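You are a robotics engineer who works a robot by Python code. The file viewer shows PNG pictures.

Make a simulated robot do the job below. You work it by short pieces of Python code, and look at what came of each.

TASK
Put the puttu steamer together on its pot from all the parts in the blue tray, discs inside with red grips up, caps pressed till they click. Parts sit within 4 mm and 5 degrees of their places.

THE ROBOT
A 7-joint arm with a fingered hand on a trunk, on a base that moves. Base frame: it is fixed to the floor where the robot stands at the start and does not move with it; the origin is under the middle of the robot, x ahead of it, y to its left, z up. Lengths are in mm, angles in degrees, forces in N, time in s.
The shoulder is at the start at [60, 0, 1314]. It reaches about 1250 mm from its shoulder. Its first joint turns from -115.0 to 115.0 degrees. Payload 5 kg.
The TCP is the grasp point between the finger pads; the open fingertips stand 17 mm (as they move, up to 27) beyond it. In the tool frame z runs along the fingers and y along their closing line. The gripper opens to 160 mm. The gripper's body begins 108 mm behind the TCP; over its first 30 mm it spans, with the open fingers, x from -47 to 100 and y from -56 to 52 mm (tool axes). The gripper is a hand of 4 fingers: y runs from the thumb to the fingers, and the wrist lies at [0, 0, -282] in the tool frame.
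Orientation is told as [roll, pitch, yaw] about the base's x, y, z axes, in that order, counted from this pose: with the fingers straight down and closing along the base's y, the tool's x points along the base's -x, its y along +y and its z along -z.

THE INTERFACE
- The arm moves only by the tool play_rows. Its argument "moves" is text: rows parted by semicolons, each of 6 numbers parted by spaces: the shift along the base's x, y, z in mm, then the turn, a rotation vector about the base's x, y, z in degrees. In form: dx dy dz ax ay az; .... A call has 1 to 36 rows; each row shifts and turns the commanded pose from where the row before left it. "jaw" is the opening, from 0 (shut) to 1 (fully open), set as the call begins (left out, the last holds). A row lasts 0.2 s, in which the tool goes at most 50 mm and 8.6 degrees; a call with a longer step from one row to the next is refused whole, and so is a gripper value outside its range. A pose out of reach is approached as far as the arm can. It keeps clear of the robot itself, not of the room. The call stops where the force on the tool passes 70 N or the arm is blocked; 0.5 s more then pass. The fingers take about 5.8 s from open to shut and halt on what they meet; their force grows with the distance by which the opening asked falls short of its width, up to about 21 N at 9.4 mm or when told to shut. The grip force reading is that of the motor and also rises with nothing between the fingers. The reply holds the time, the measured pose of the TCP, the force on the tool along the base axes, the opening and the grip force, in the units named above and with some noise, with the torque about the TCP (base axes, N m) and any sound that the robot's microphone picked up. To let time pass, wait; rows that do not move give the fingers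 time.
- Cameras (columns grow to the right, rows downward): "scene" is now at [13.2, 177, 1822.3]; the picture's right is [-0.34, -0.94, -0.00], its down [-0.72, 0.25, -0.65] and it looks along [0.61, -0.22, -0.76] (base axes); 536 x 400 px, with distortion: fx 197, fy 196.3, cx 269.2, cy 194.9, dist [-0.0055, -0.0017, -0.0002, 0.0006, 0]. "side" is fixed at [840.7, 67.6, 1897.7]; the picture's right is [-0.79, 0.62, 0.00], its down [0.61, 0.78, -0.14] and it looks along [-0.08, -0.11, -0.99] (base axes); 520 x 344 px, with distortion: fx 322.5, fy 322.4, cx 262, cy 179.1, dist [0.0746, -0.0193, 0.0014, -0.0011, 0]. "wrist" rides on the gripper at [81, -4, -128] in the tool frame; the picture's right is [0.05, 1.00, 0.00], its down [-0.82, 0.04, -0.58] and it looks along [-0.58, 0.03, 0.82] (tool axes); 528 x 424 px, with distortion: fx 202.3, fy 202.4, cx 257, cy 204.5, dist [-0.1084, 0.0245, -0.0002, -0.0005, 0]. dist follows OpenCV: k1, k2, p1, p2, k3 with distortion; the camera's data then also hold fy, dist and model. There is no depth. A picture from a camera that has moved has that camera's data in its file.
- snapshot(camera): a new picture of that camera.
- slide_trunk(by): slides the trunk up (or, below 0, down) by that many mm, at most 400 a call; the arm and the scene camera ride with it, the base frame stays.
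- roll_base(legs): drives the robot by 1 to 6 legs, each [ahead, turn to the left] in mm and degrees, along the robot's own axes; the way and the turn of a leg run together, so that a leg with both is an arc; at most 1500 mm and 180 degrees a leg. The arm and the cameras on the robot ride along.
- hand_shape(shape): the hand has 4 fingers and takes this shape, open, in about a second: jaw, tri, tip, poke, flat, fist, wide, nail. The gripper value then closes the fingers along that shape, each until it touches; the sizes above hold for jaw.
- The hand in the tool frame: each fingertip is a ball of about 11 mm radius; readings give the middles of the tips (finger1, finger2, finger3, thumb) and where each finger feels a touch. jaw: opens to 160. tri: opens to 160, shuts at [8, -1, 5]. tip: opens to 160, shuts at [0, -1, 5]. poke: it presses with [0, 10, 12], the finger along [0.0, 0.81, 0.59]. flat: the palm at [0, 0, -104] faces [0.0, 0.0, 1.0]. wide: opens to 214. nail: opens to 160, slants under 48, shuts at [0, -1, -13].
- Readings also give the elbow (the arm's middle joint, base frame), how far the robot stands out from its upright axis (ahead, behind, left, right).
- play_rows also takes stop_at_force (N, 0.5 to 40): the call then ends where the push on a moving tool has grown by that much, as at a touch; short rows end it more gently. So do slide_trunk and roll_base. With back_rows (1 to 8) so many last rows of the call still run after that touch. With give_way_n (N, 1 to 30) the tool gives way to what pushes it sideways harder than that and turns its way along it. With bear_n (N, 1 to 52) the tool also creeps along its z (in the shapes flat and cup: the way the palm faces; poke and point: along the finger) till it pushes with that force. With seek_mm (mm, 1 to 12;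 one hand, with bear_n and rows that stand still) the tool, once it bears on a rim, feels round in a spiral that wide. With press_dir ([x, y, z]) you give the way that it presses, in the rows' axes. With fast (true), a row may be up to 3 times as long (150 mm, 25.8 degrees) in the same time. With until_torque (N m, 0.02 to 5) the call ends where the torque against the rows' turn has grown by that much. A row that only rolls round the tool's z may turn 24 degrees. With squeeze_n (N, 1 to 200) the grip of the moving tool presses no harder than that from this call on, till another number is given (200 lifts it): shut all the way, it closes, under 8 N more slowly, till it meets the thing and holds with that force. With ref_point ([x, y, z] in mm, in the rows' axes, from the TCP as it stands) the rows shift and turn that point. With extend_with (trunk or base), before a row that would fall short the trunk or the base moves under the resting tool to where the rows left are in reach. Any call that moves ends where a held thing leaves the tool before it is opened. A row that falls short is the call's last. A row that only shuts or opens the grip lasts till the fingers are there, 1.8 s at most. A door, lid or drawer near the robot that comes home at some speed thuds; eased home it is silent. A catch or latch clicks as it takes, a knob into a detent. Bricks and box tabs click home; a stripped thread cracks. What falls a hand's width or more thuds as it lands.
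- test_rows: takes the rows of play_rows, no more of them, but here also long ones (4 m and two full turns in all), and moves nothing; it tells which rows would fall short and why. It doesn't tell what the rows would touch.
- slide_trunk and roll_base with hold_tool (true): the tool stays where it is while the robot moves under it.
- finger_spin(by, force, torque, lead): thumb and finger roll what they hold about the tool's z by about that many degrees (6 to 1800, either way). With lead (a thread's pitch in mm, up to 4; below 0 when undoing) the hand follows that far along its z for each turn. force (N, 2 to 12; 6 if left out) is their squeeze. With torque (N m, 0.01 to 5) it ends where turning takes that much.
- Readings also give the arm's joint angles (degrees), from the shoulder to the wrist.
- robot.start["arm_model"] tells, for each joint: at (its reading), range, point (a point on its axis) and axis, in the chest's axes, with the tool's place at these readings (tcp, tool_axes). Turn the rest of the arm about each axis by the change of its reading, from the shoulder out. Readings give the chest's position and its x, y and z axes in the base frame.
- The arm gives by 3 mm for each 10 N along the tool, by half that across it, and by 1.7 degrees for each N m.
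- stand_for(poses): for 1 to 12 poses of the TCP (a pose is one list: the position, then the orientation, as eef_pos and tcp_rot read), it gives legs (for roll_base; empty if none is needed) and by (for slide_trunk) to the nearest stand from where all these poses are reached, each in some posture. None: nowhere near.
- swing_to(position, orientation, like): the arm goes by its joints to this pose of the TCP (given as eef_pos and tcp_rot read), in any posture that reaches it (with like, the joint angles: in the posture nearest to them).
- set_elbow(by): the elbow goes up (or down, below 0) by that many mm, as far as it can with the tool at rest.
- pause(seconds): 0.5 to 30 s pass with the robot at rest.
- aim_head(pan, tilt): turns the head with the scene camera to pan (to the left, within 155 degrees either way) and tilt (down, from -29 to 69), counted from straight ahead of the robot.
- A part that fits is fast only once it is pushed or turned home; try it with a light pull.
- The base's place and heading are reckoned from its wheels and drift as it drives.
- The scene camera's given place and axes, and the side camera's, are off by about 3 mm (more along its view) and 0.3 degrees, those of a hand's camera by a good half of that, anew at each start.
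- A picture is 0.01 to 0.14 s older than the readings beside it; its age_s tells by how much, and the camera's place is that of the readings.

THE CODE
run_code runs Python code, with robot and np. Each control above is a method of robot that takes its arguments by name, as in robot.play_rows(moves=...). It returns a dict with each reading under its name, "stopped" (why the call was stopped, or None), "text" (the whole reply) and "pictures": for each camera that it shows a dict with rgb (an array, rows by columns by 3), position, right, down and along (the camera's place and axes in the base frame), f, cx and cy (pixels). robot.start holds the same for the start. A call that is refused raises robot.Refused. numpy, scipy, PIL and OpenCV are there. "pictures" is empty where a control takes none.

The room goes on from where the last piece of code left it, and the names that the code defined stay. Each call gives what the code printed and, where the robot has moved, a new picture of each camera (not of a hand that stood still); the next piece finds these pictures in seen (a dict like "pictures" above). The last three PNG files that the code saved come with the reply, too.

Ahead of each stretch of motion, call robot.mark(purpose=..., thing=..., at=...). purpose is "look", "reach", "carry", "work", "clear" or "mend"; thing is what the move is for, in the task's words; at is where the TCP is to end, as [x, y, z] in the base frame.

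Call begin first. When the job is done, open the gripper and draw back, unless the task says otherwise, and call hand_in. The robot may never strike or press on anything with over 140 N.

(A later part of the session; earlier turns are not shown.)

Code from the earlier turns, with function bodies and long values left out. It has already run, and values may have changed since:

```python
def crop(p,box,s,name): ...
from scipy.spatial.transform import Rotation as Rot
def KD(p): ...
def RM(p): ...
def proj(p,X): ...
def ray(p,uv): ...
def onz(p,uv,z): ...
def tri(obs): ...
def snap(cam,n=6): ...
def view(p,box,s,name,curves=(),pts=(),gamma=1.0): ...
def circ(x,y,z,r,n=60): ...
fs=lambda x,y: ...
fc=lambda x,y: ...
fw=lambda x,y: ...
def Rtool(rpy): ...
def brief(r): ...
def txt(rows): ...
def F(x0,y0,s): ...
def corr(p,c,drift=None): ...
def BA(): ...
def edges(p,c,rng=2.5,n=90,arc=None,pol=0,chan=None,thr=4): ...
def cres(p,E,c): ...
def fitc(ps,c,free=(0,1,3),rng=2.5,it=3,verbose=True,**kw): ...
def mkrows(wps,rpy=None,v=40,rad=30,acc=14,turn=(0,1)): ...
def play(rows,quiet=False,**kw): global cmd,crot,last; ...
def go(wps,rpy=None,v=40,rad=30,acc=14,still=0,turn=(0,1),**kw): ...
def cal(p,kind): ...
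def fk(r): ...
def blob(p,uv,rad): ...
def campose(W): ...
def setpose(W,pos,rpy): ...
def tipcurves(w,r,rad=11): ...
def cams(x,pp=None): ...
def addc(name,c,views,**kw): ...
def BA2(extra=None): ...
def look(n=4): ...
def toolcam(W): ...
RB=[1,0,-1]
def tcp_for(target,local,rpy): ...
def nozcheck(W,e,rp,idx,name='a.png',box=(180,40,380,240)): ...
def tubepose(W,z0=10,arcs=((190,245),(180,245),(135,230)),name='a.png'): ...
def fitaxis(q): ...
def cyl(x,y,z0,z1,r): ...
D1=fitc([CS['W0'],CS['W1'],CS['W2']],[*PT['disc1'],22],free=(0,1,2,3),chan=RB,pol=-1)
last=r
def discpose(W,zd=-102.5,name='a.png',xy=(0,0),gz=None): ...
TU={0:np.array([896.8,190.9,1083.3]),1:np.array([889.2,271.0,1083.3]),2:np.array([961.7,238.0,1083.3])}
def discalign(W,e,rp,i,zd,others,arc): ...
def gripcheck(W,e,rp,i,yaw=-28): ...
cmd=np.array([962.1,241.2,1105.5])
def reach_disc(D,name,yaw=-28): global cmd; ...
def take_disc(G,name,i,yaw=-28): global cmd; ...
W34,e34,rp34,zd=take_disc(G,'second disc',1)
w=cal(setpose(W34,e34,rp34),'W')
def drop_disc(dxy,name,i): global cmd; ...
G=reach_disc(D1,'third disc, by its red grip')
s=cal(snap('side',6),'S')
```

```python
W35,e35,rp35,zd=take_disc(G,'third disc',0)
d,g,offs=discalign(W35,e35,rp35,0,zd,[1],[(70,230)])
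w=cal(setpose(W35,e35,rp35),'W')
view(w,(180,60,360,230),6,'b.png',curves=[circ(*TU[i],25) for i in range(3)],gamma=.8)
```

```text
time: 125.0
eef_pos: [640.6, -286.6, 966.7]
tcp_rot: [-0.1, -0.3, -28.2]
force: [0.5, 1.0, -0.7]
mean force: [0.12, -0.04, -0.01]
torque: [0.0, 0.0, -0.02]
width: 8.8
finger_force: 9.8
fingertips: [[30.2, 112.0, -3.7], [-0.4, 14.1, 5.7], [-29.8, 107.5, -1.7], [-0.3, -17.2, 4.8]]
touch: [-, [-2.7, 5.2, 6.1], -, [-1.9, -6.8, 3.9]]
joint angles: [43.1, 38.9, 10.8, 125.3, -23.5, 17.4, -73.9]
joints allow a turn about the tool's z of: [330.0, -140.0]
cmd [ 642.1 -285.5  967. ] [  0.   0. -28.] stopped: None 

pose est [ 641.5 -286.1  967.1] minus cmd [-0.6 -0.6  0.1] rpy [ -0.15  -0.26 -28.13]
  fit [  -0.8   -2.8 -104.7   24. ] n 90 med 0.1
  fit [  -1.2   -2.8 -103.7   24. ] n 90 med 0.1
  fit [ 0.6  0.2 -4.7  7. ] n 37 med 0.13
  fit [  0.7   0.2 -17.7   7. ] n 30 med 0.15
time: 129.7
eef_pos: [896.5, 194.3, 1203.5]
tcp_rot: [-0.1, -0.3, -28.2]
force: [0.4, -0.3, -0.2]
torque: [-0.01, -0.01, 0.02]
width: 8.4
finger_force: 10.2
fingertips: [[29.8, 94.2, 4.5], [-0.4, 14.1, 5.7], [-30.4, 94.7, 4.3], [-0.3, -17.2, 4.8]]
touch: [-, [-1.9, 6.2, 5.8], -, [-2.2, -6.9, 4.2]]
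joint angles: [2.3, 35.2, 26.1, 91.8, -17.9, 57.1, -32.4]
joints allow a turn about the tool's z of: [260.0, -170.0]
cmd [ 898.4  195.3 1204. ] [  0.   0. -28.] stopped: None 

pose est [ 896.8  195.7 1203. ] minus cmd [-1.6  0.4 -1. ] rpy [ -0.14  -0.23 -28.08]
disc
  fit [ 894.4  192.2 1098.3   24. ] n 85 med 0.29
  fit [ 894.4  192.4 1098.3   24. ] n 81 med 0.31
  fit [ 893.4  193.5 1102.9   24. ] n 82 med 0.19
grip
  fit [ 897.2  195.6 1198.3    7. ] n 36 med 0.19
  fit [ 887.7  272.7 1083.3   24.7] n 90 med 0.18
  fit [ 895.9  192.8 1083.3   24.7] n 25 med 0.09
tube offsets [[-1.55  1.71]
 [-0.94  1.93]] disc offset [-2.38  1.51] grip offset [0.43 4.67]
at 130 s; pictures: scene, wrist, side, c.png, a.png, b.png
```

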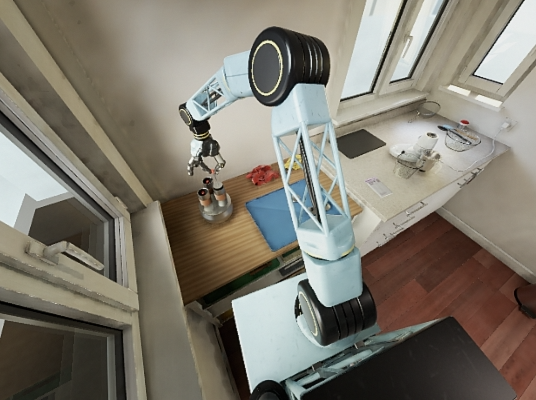

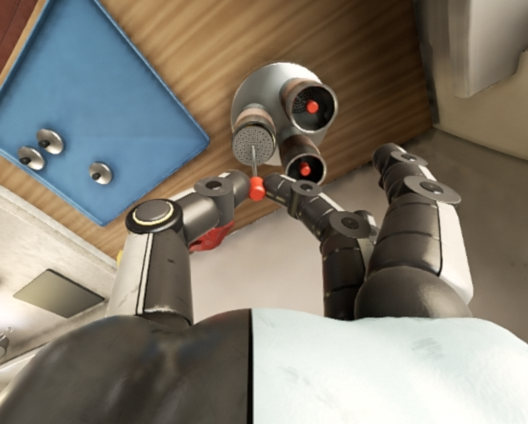

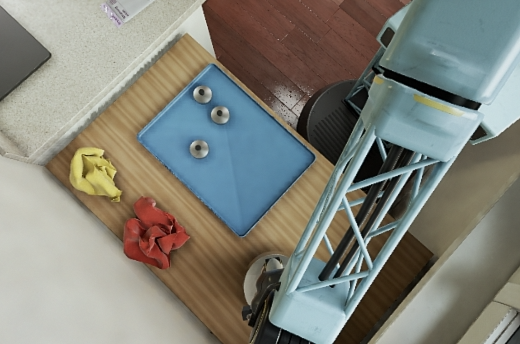

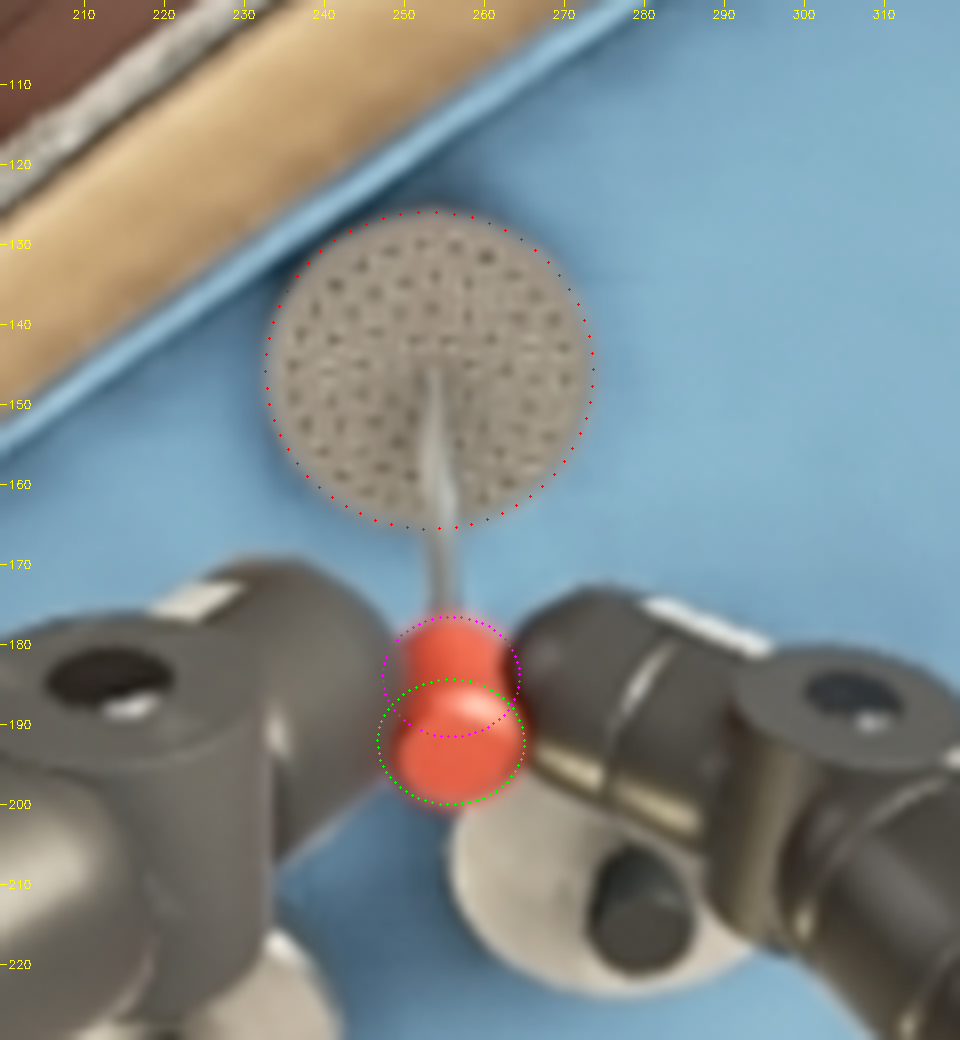

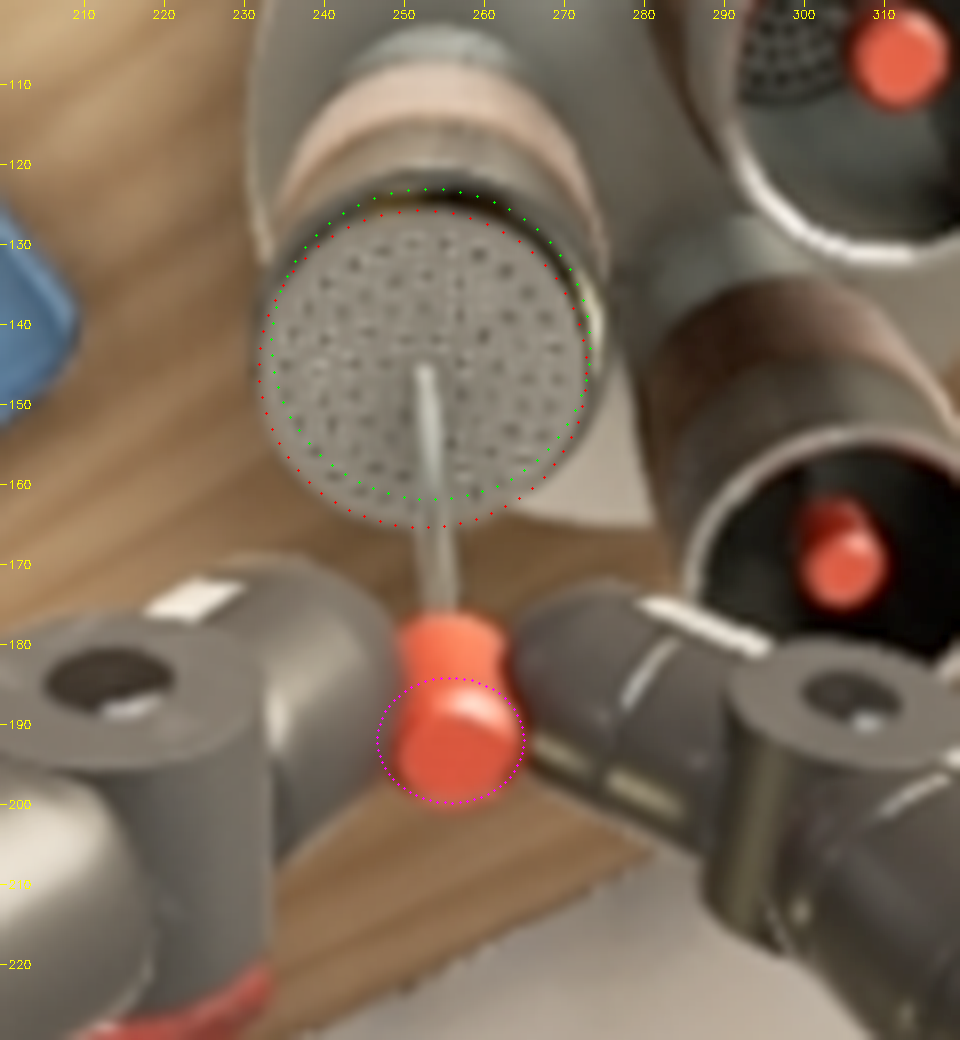

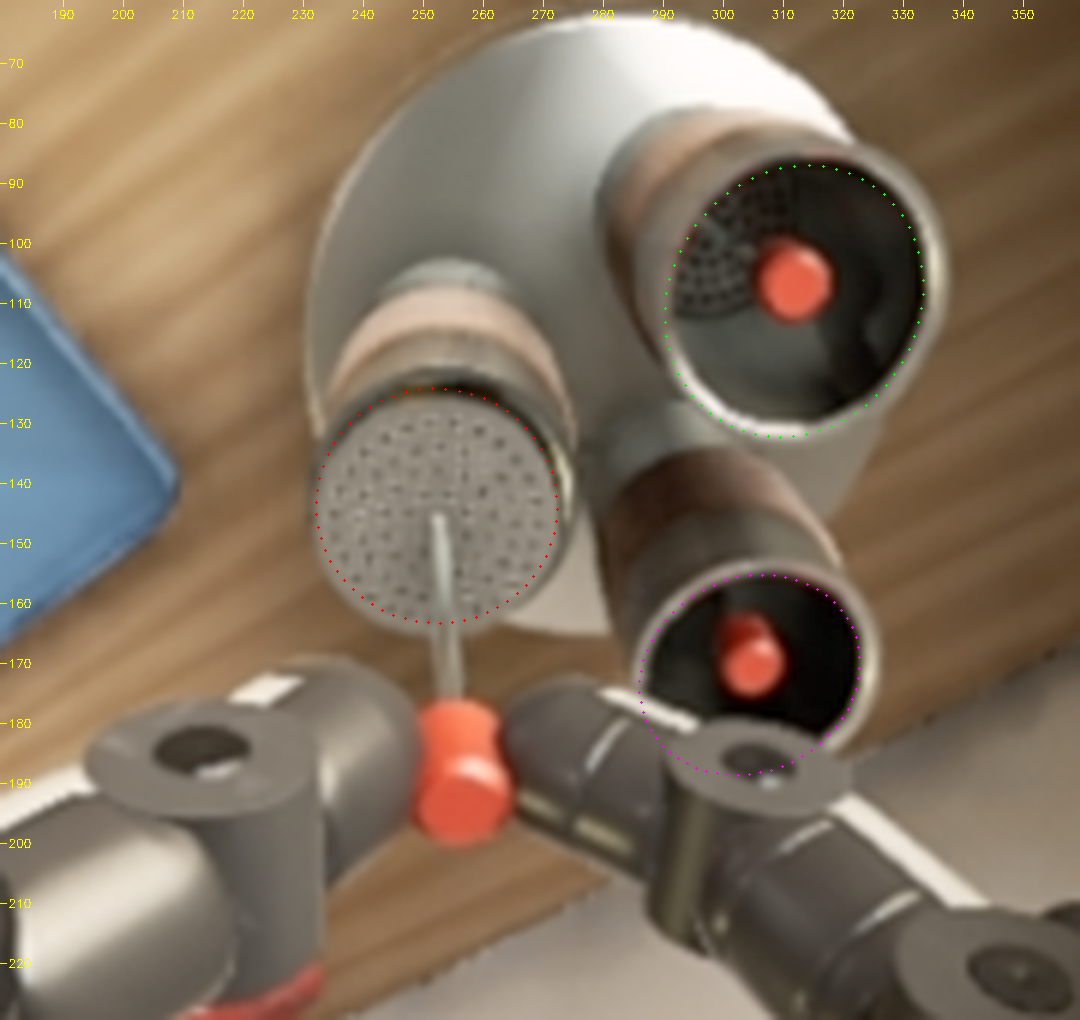

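```python
cmd[2]-=1.2
ok=drop_disc([1.2,0.3],'third disc',0); print(ok)
```

```text
time: 135.1
eef_pos: [898.9, 196.3, 1111.2]
tcp_rot: [-0.1, -0.3, -28.2]
force: [0.1, -0.3, -0.4]
torque: [0.01, 0.02, 0.0]
width: 8.4
finger_force: 10.6
fingertips: [[29.8, 94.2, 4.5], [-0.4, 14.1, 5.7], [-30.4, 94.7, 4.3], [-0.3, -17.2, 4.8]]
touch: [-, [-1.8, 6.4, 6.3], -, [-1.5, -7.4, 2.9]]
joint angles: [0.4, 41.1, 23.4, 94.2, -20.6, 48.9, -30.3]
joints allow a turn about the tool's z of: [260.0, -170.0]
cmd [ 898.   196.  1108.5] [  0.   0. -28.] stopped: None 

pose est [ 898.9  196.6 1110.9] minus cmd [1.  0.7 2.4] rpy [ -0.16  -0.2  -28.17]
time: 136.8
eef_pos: [899.1, 196.3, 1111.4]
tcp_rot: [-0.1, -0.3, -28.2]
force: [0.0, 0.1, -0.8]
mean force: [-0.1, 0.17, -0.08]
torque: [-0.02, -0.01, 0.01]
width: 24.0
finger_force: 0.1
fingertips: [[30.2, 122.4, -12.1], [0.6, 23.5, 7.0], [-31.0, 124.1, -14.9], [0.1, -24.8, 3.9]]
joint angles: [0.4, 41.1, 23.4, 94.2, -20.6, 48.9, -30.3]
joints allow a turn about the tool's z of: [260.0, -170.0]
cmd [ 898.5  196.3 1109.7] [  0.   0. -28.] stopped: None 

pose est [ 899.1  196.7 1111. ] minus cmd [0.6 0.3 1.3] rpy [ -0.15  -0.22 -28.17]
  fit [ 896.9  191.5 1083.3   25. ] n 48 med 0.19
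  fit [ 895.4  192.6 1079.     7. ] n 43 med 0.17
grip minus bore [-1.5  1.1]
True
at 137 s; pictures: scene, wrist, side, a.png, b.png
```

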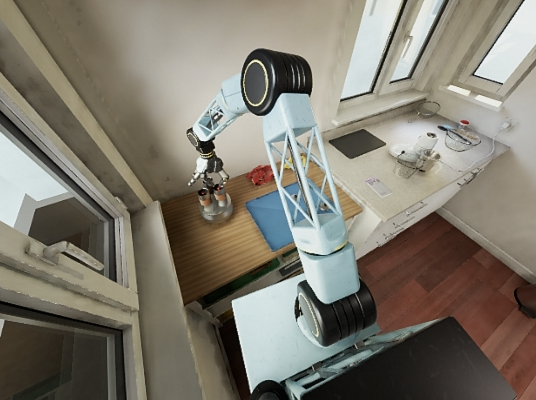

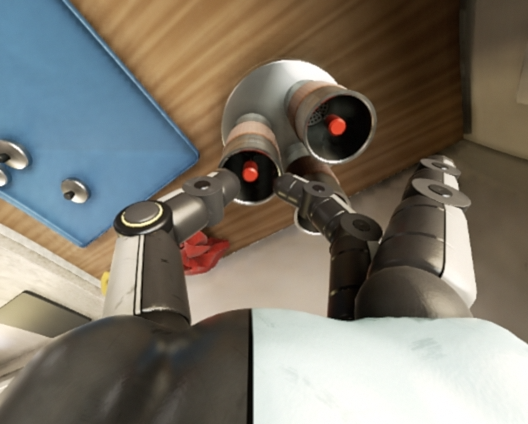

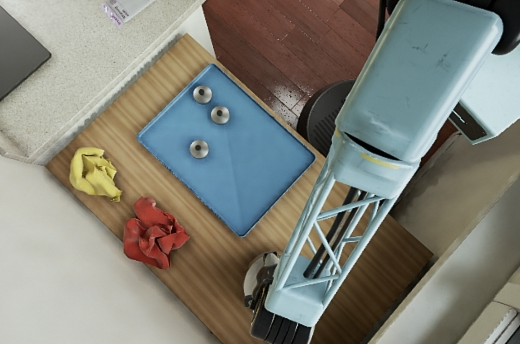

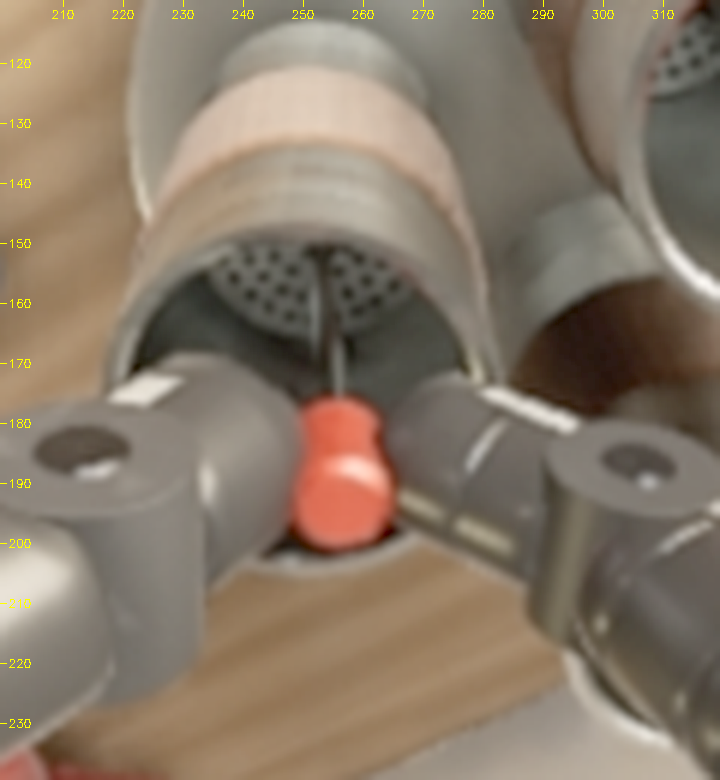

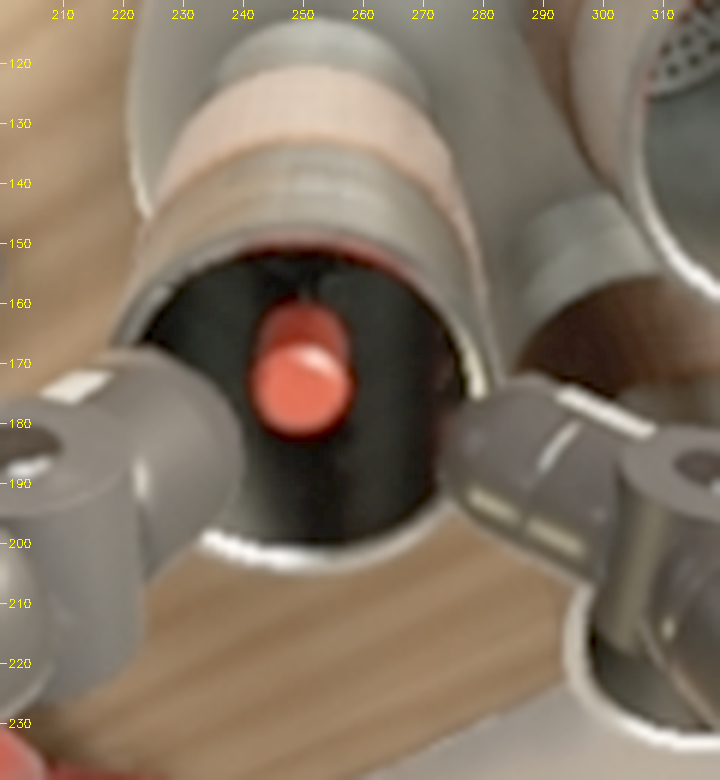

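```python
cmd=np.array([898.9,196.6,1110.9])
def reach_cap(K,name,yaw=-28,ztop=1140):
    global cmd
    T=tcp_for([K[0],K[1],898],[-1.5,-0.7,0],[0,0,yaw])
    robot.mark(purpose='reach',thing=name,at=list(T))
    mid=cmd[:2]+(T[:2]-cmd[:2])*0.45
    go([[cmd[0],cmd[1],ztop],[mid[0],mid[1],ztop-8],[T[0],T[1],985],[T[0],T[1],926]],rpy=[0.1,0.25,yaw],v=45,acc=10,rad=28,jaw=0.18,turn=(.2,.8))
    W,e,rp=look(); cmd=(e+cmd)/2
    w=cal(setpose(W,cmd,rp),'W')
    k=fitc(w,[K[0],K[1],892.5,9],free=(0,1),pol=1,rng=4,arc=[(yaw-95,yaw+95)]); fitc(w,k,free=(0,1,3),pol=1,rng=2,arc=[(yaw-95,yaw+95)])
    c=fitc(w,[K[0],K[1],871,31],free=(0,1),chan=RB,pol=-1,rng=4,arc=[(yaw-80,yaw+80)])
    b=fitc(w,[c[0],c[1],858.7,31],free=(0,1),rng=2.5,arc=[(yaw+110,yaw+250)],thr=1)
    view(w,(190,110,330,230),8,'a.png',curves=[circ(*k),circ(*c),circ(*b),circ(k[0],k[1],878,7)],gamma=.8)
    return W,k,c,b
W36,k,c,b=reach_cap([848.6,-243],'first cap, by its knob')
s=cal(snap('side',6),'S'); view(s,(230,240,325,335),8,'b.png',curves=[circ(*TU[i][:2],1079,7) for i in (0,1,2)])
```

```text
time: 140.6
eef_pos: [850.1, -243.9, 924.7]
tcp_rot: [0.1, 0.1, -28.1]
force: [1.3, 0.5, -0.9]
torque: [0.02, 0.02, -0.02]
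width: 29.5
finger_force: 0.0
fingertips: [[30.0, 125.1, -15.7], [-0.4, 25.4, 5.8], [-29.4, 123.7, -13.9], [0.3, -27.0, 3.5]]
joint angles: [34.2, 53.6, 17.8, 98.7, -27.2, 32.1, -61.7]
joints allow a turn about the tool's z of: [300.0, -140.0]
cmd [ 850.3 -243.1  926. ] [  0.1   0.2 -28. ] stopped: None 

pose est [ 850.5 -244.3  925.4] minus cmd [ 0.2 -1.3 -0.6] rpy [  0.09   0.12 -28.02]
  fit [ 850.2 -242.2  892.5    9. ] n 48 med 0.1
  fit [ 850.1 -242.2  892.5    9.1] n 48 med 0.1
  fit [ 850.7 -242.4  871.    31. ] n 26 med 0.09
  fit [ 849.4 -241.8  858.7   31. ] n 24 med 0.2
at 141 s; pictures: scene, wrist, side, a.png, b.png
```

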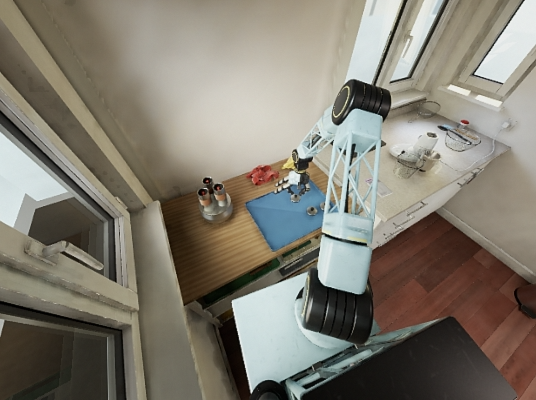

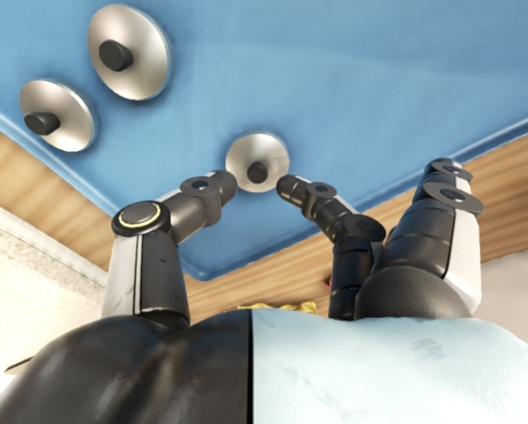

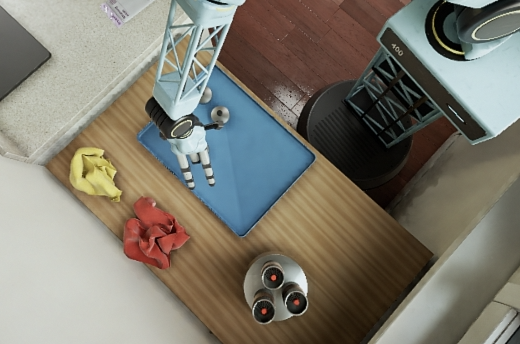

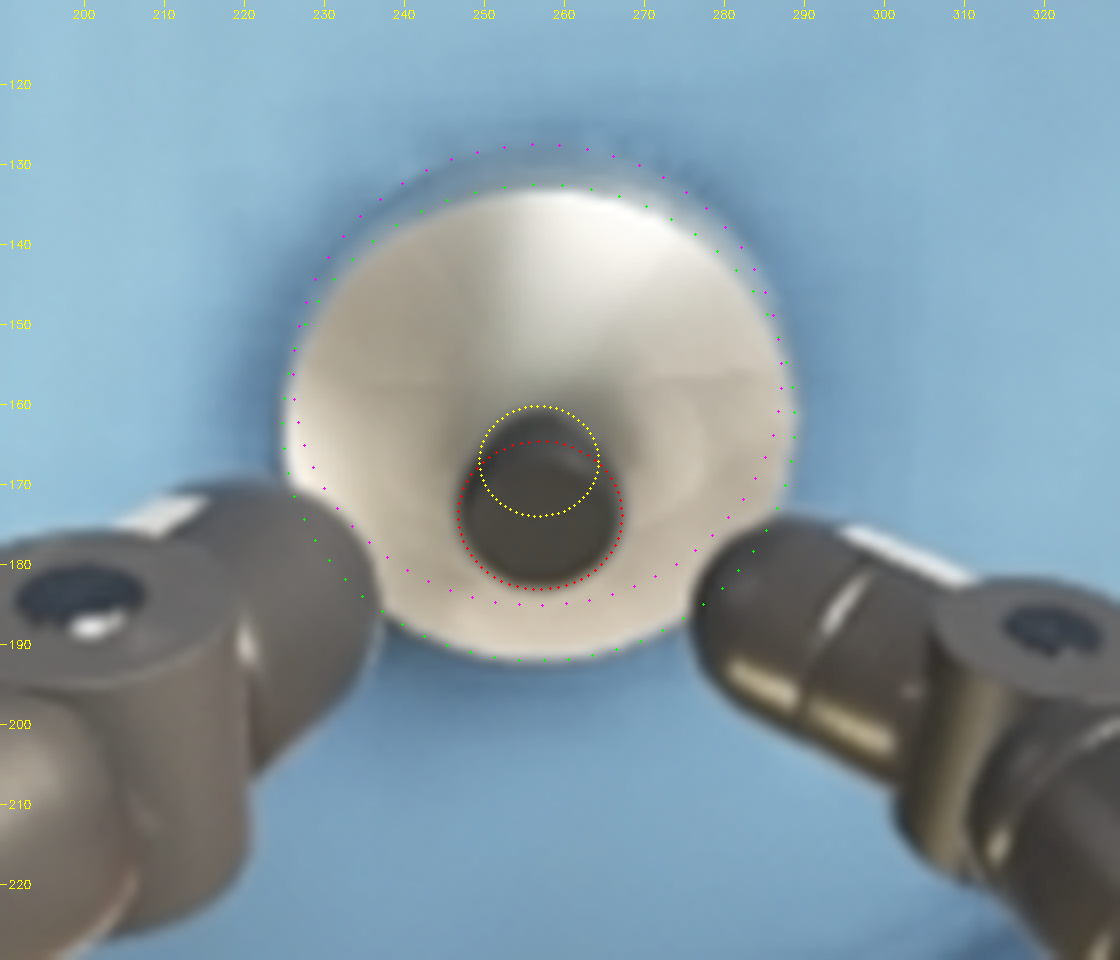

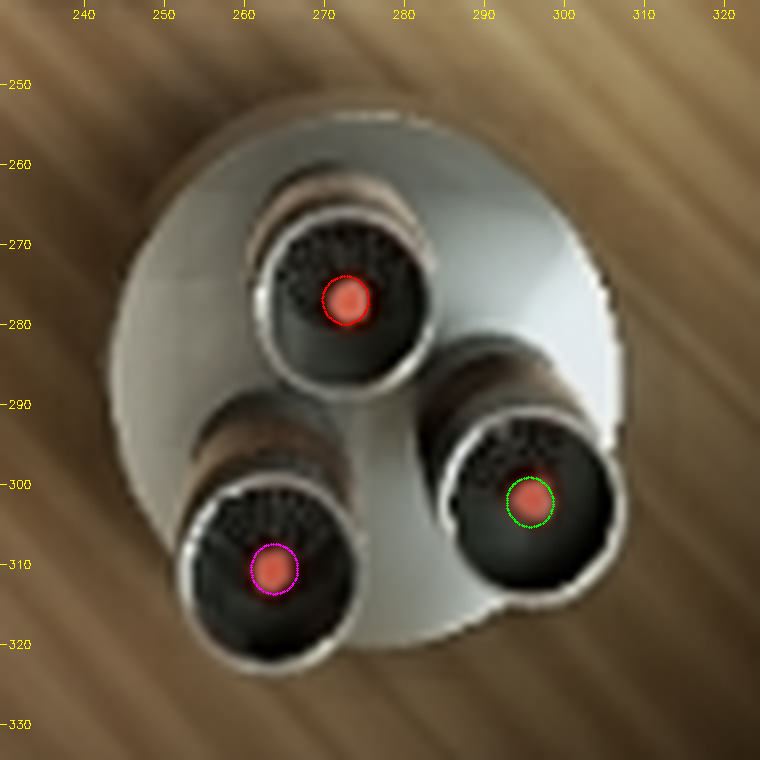

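```python
T=tcp_for([k[0],k[1],904],[-2.0,-0.4,0],[0,0,-28])
robot.mark(purpose='reach',thing='first cap, by its knob',at=[T[0],T[1],897])
d=T-cmd
r=play([[*(d/5),0,0,0]]*5+[[0,0,-1.3,0,0,0]]*10,stop_at_force=2.0,jaw=0.155)
W37,e37,rp37=look(); cmd=e37.copy()
def cappose(W,z,name='a.png'):
    t=toolcam(W)
    k=fitc(t,[-1.5,0,z+33.8,9],free=(0,1),pol=1,rng=4,arc=[(-65,65)])
    c=fitc(t,[k[0],k[1],z+12.3,31.3],free=(0,1),rng=3,arc=[(-40,45)])
    b=fitc(t,[k[0],k[1],z,31.3],free=(0,1),rng=2.5,arc=[(115,245)],thr=1)
    view(t,(190,120,330,230),8,name,curves=[circ(*k),circ(*c),circ(*b)],gamma=.8)
    return k,c,b
cappose(W37,858.7-e37[2]);
```

```text
time: 143.4
eef_pos: [853.1, -242.8, 898.4]
tcp_rot: [0.1, 0.1, -28.1]
force: [-0.2, 0.7, 0.4]
torque: [0.01, -0.04, 0.02]
width: 24.2
finger_force: 0.1
fingertips: [[30.0, 125.1, -15.7], [0.4, 23.2, 6.3], [-29.4, 123.7, -13.9], [0.1, -26.1, 4.1]]
touch: [-, [3.3, 20.4, 19.3], -, -]
joint angles: [33.3, 56.1, 16.8, 97.6, -27.8, 30.5, -61.1]
joints allow a turn about the tool's z of: [300.0, -140.0]
stopped in row 11: the force on the tool changed by as much as was asked; the commanded pose now lies on the row's line, as far along as the tool got
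cmd [ 853.1 -242.8  898.4] [  0.1   0.2 -28. ] stopped: stopped in row 11: the force on the tool changed by as much as was asked; the commanded pose now lies on the row's line, as far along as the tool got 

pose est [ 853.2 -243.3  899.1] minus cmd [ 0.1 -0.5  0.7] rpy [  0.12   0.11 -28.02]
  fit [-2.2 -1.1 -6.6  9. ] n 33 med 0.11
  fit [ -2.   -1.1 -28.1  31.3] n 22 med 0.01
  fit [ -2.9  -1.  -40.4  31.3] n 19 med 0.13
at 143 s; pictures: scene, wrist, side, a.png
```

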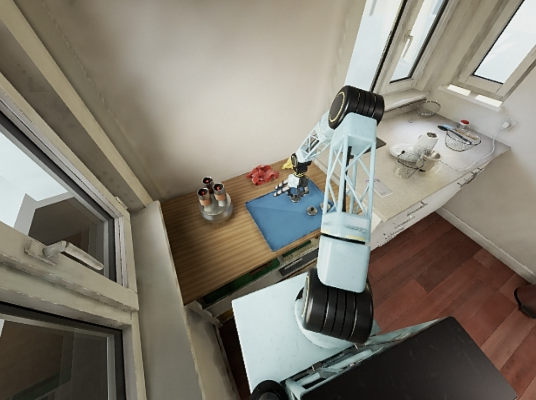

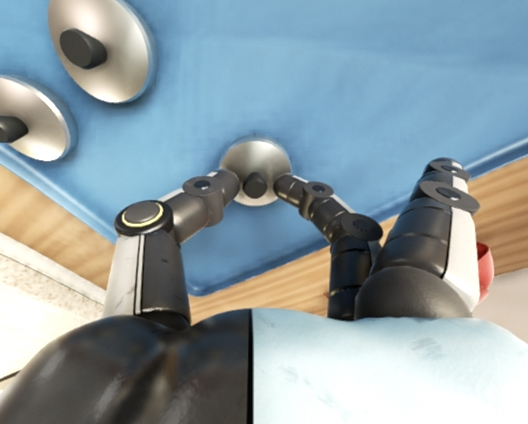

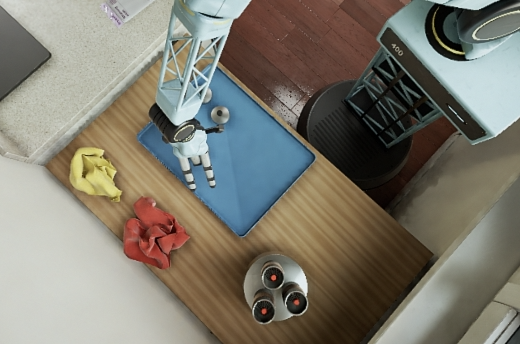

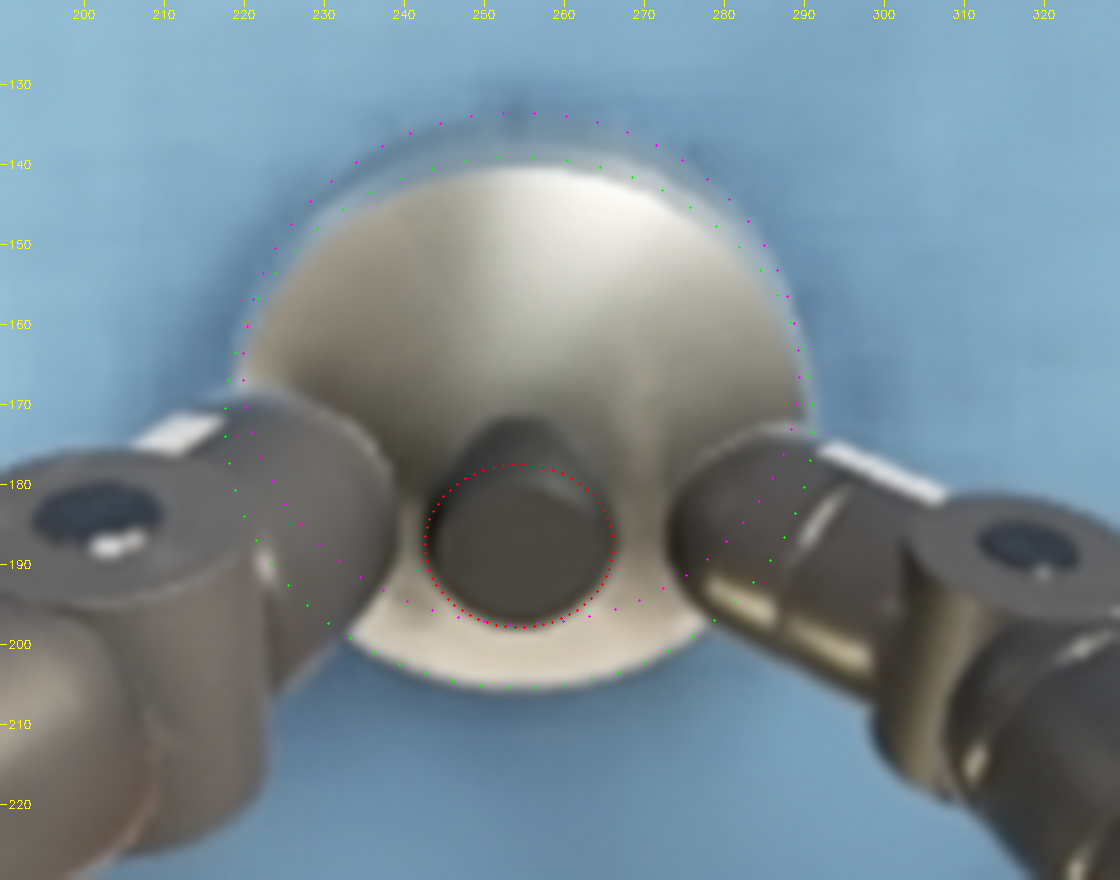

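```python
play([[0]*6]*2,jaw=0.0,squeeze_n=10)
W38,e38,rp38=look()
q=cappose(W38,858.7-e38[2])
```

```text
time: 146.1
eef_pos: [853.6, -242.8, 901.2]
tcp_rot: [0.4, -0.1, -28.1]
force: [0.7, 0.2, 3.8]
mean force: [0.59, 0.98, 3.56]
torque: [0.14, -0.03, -0.01]
width: 13.2
finger_force: 10.0
fingertips: [[30.7, 106.2, -1.1], [0.4, 10.9, 6.3], [-29.7, 106.3, -2.4], [0.1, -26.1, 4.1]]
touch: [-, [0.6, 5.9, 12.3], -, [-1.4, -16.4, 4.9]]
joint angles: [33.5, 56.0, 17.0, 97.6, -27.7, 30.5, -61.3]
joints allow a turn about the tool's z of: [300.0, -140.0]
cmd [ 853.2 -243.3  899.1] [  0.1   0.2 -28. ] stopped: None 

pose est [ 853.7 -242.7  901. ] minus cmd [0.5 0.6 2. ] rpy [  0.43  -0.04 -28.  ]
  fit [-1.8 -2.1 -8.5  9. ] n 14 med 0.51
  fit [ -1.5  -7.  -30.   31.3] n 17 med 0.02
  fit [  0.7  -4.  -42.3  31.3] n 23 med 0.42
at 146 s; pictures: scene, wrist, side, a.png
```

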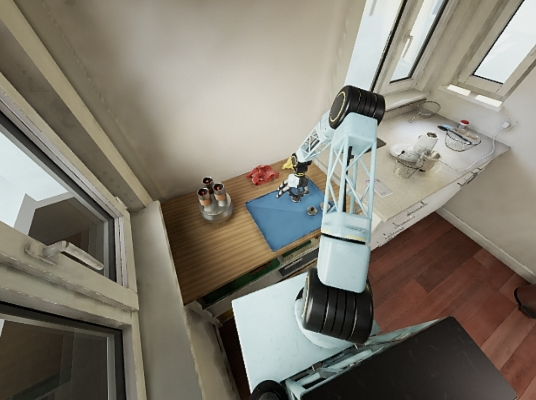

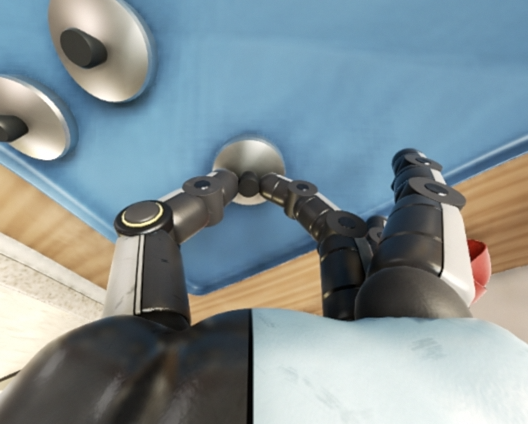

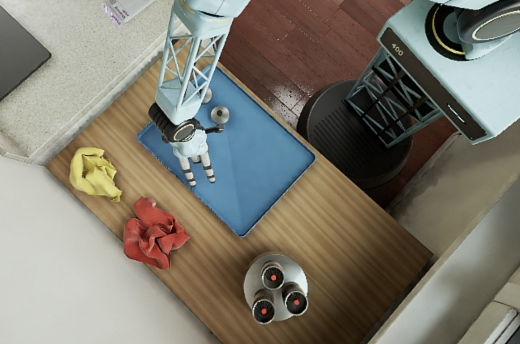

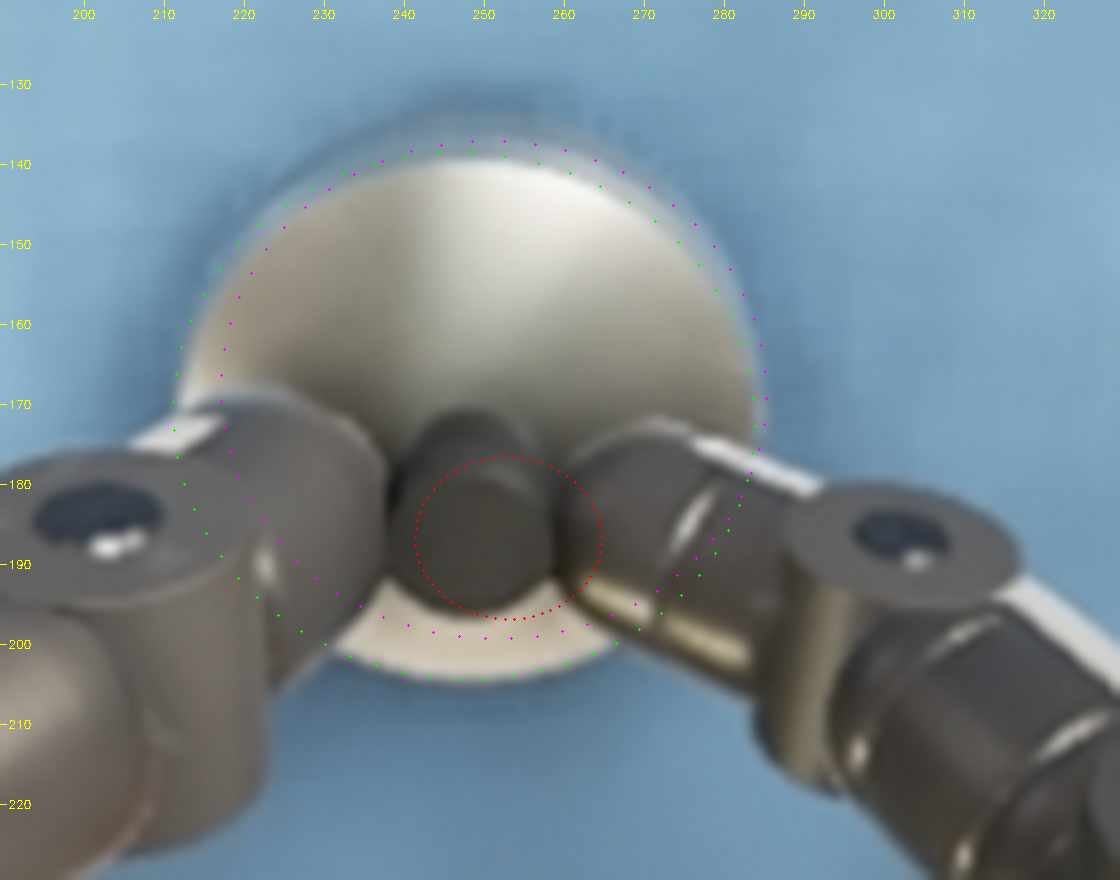

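```python
robot.mark(purpose='carry',thing='first cap',at=[900,197,1112])
go([cmd+[0,0,22]],v=8,acc=4)
W39,e39,rp39=look()
def cappose(W,z,y0=-1,name='a.png'):
    t=toolcam(W)
    k=fitc(t,[-1.8,y0,z+33.8,9],free=(0,1),pol=1,rng=3,arc=[(-65,65)])
    n=fitc(t,[k[0],k[1],z+19.3,6.7],free=(0,1),pol=1,rng=2,arc=[(120,240)])
    c=fitc(t,[k[0],k[1],z+12.3,31.3],free=(0,1),rng=3,arc=[(-35,40)])
    b=fitc(t,[k[0]-.7,k[1],z,31.3],free=(0,1),rng=1.8,arc=[(110,250)],thr=1)
    view(t,(190,120,330,230),8,name,curves=[circ(*k),circ(*c),circ(*b),circ(*n)],gamma=.8)
    return k,n,c,b
cappose(W37,858.7-e37[2]); print(); cappose(W38,858.7-e38[2],-6.5); print()
q=cappose(W39,858.7-e38[2],-6.5)
```

```text
time: 147.4
eef_pos: [852.8, -242.8, 920.4]
tcp_rot: [0.1, 0.1, -28.0]
force: [0.1, -0.7, -0.1]
torque: [-0.02, 0.0, -0.01]
width: 13.1
finger_force: 9.9
fingertips: [[30.5, 95.0, 4.3], [0.4, 10.9, 6.3], [-29.2, 94.2, 5.3], [0.3, -24.4, 4.2]]
touch: [-, [0.5, 3.3, 6.9], -, [0.3, -17.6, 6.0]]
joint angles: [33.8, 54.0, 17.5, 98.4, -27.2, 31.9, -61.5]
joints allow a turn about the tool's z of: [300.0, -140.0]
cmd [ 853.2 -243.3  921.1] [  0.1   0.2 -28. ] stopped: None 

pose est [ 852.9 -242.9  921.3] minus cmd [-0.3  0.4  0.2] rpy [  0.11   0.05 -27.88]
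  fit [-2.2 -1.1 -6.6  9. ] n 33 med 0.11
  fit [ -2.4  -1.3 -21.1   6.7] n 30 med 0.24
  fit [ -2.1  -1.  -28.1  31.3] n 19 med 0.02
  fit [ -3.   -0.9 -40.4  31.3] n 23 med 0.2

  fit [-1.8 -6.1 -8.5  9. ] n 33 med 0.11
  fit [ -2.1  -6.4 -23.    6.7] n 30 med 0.19
  fit [ -1.5  -6.9 -30.   31.3] n 17 med 0.01
  fit [ -2.2  -5.8 -42.3  31.3] n 25 med 0.1

  fit [-1.7 -5.7 -8.5  9. ] n 33 med 0.1
  fit [ -2.1  -6.2 -23.    6.7] n 30 med 0.2
  fit [ -1.6  -6.5 -30.   31.3] n 17 med 0.07
  fit [ -2.6  -5.7 -42.3  31.3] n 21 med 0.09
at 147 s; pictures: scene, wrist, side, a.png
```

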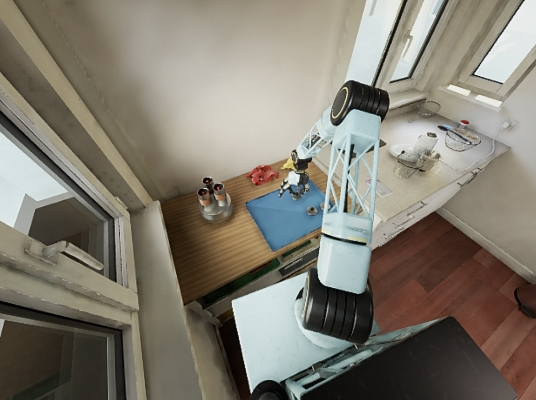

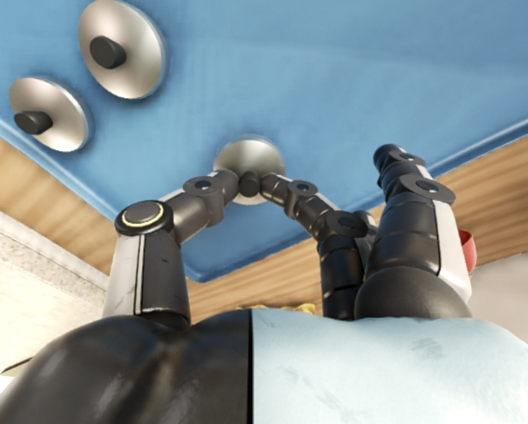

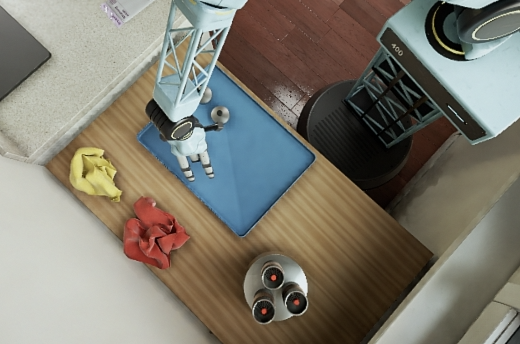

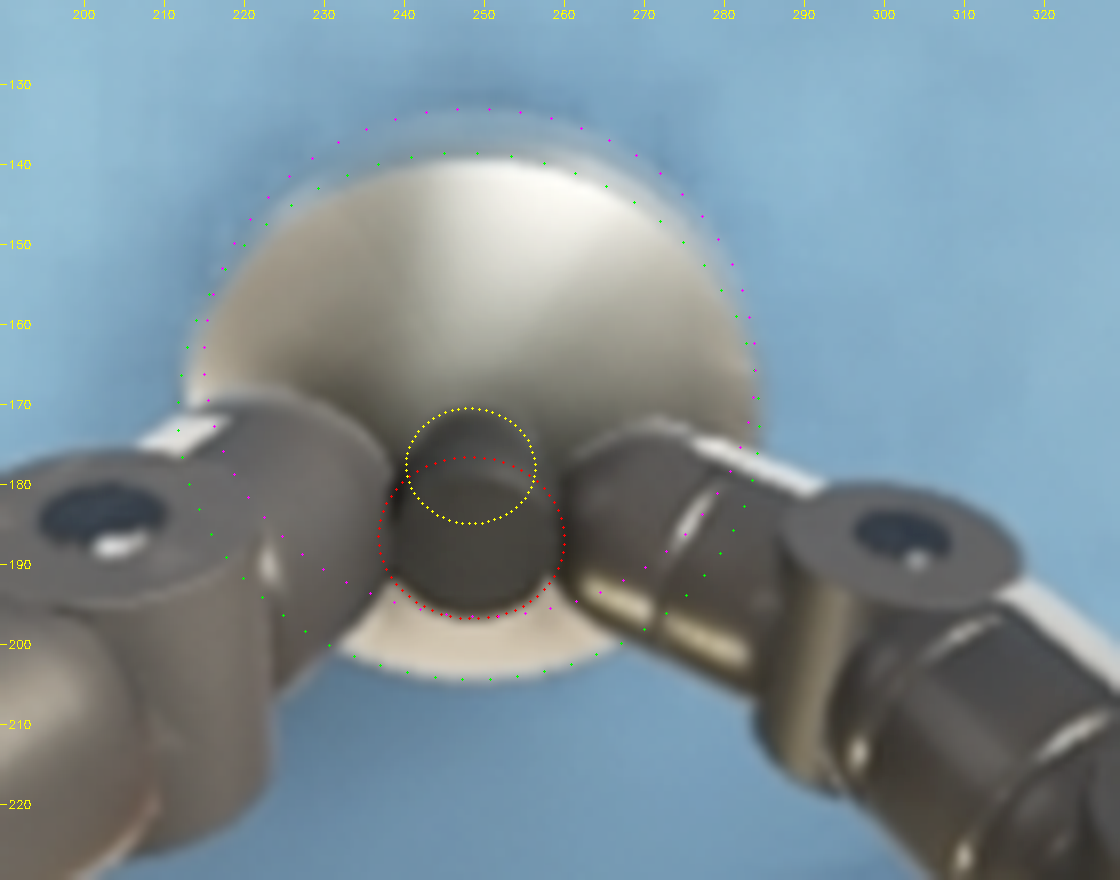

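```python
def carry_cap(q,i,name,yaw=-28):
    global cmd
    k,n,c,b=q; loc=np.array([(c[0]+b[0]+.8)/2,(c[1]+b[1])/2,b[2]])
    T=tcp_for(TU[i]+[-.3,.3,13],loc,[0.1,0.05,yaw])
    robot.mark(purpose='carry',thing=name,at=[T[0],T[1],T[2]-22])
    mid=cmd[:2]+(T[:2]-cmd[:2])*0.6
    go([[cmd[0],cmd[1],985],[mid[0],mid[1],1158],[T[0],T[1],1158],T],v=42,acc=8,rad=60)
    W,e,rp=look(6); cmd=e.copy(); return W,e,rp
W40,e40,rp40=carry_cap(q,0,'first cap')
zc=q[3][2]
q=cappose(W40,zc,q[0][1])
w=cal(setpose(W40,e40,rp40),'W')
c1_=fitc(w,[*TU[1],25],free=(0,1),pol=1,rng=3); print('tube1 off',c1_[:2]-TU[1][:2])
def bandfit(w,i,yaw=-28):
    a=fitc(w,[*TU[i][:2],1083.3-34.8,28],free=(0,1),arc=[(yaw+120,yaw+240)],chan=RB,pol=1,rng=2.5,thr=1)
    b=fitc(w,[*TU[i][:2],1083.3-76.4,30.5],free=(0,1),arc=[(yaw+120,yaw+240)],chan=RB,pol=-1,rng=2.5,thr=1)
    print('band offs',(a[:2]-TU[i][:2]).round(2),(b[:2]-TU[i][:2]).round(2)); return a,b
a,b=bandfit(w,0)
k,n,c,b_=q; P=e40+Rot.from_euler('xyz',rp40,degrees=True).apply([c[0],(c[1]+k[1])/2,zc]); print('cap off',P-TU[0])
view(w,(190,70,370,230),7,'b.png',curves=[circ(*a),circ(*b),circ(*c1_)],gamma=.8)
```

```text
time: 151.7
eef_pos: [899.4, 196.0, 1137.5]
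tcp_rot: [0.1, 0.1, -28.0]
force: [0.6, -0.8, -0.4]
torque: [0.0, 0.01, -0.03]
width: 13.1
finger_force: 10.2
fingertips: [[30.5, 95.0, 4.3], [0.4, 10.9, 6.3], [-29.2, 94.2, 5.3], [0.3, -24.4, 4.2]]
touch: [-, [1.1, 5.1, 7.7], -, [-1.3, -18.0, 6.8]]
joint angles: [1.9, 39.5, 25.4, 93.4, -20.2, 51.6, -30.8]
joints allow a turn about the tool's z of: [260.0, -170.0]
cmd [ 900.8  195.7 1138.6] [  0.1   0.2 -28. ] stopped: None 

pose est [ 899.8  196.3 1138.8] minus cmd [-1.   0.6  0.1] rpy [  0.05   0.1  -27.97]
  fit [-1.8 -5.6 -8.5  9. ] n 33 med 0.11
  fit [ -1.4  -6.4 -23.    6.7] n 27 med 0.39
  fit [ -1.7  -6.8 -30.   31.3] n 16 med 0.05
  fit [ -3.3  -6.2 -42.3  31.3] n 21 med 0.12
  fit [ 888.9  272.1 1083.3   25. ] n 90 med 0.1
tube1 off [-0.34724935  1.13109596]
  fit [ 897.2  191.7 1048.5   28. ] n 28 med 0.1
  fit [ 897.   191.8 1006.9   30.5] n 30 med 0.18
band offs [0.41 0.76] [0.23 0.92]
cap off [-1.44158     0.78461089 13.12379203]
at 152 s; pictures: scene, wrist, side, a.png, b.png
```

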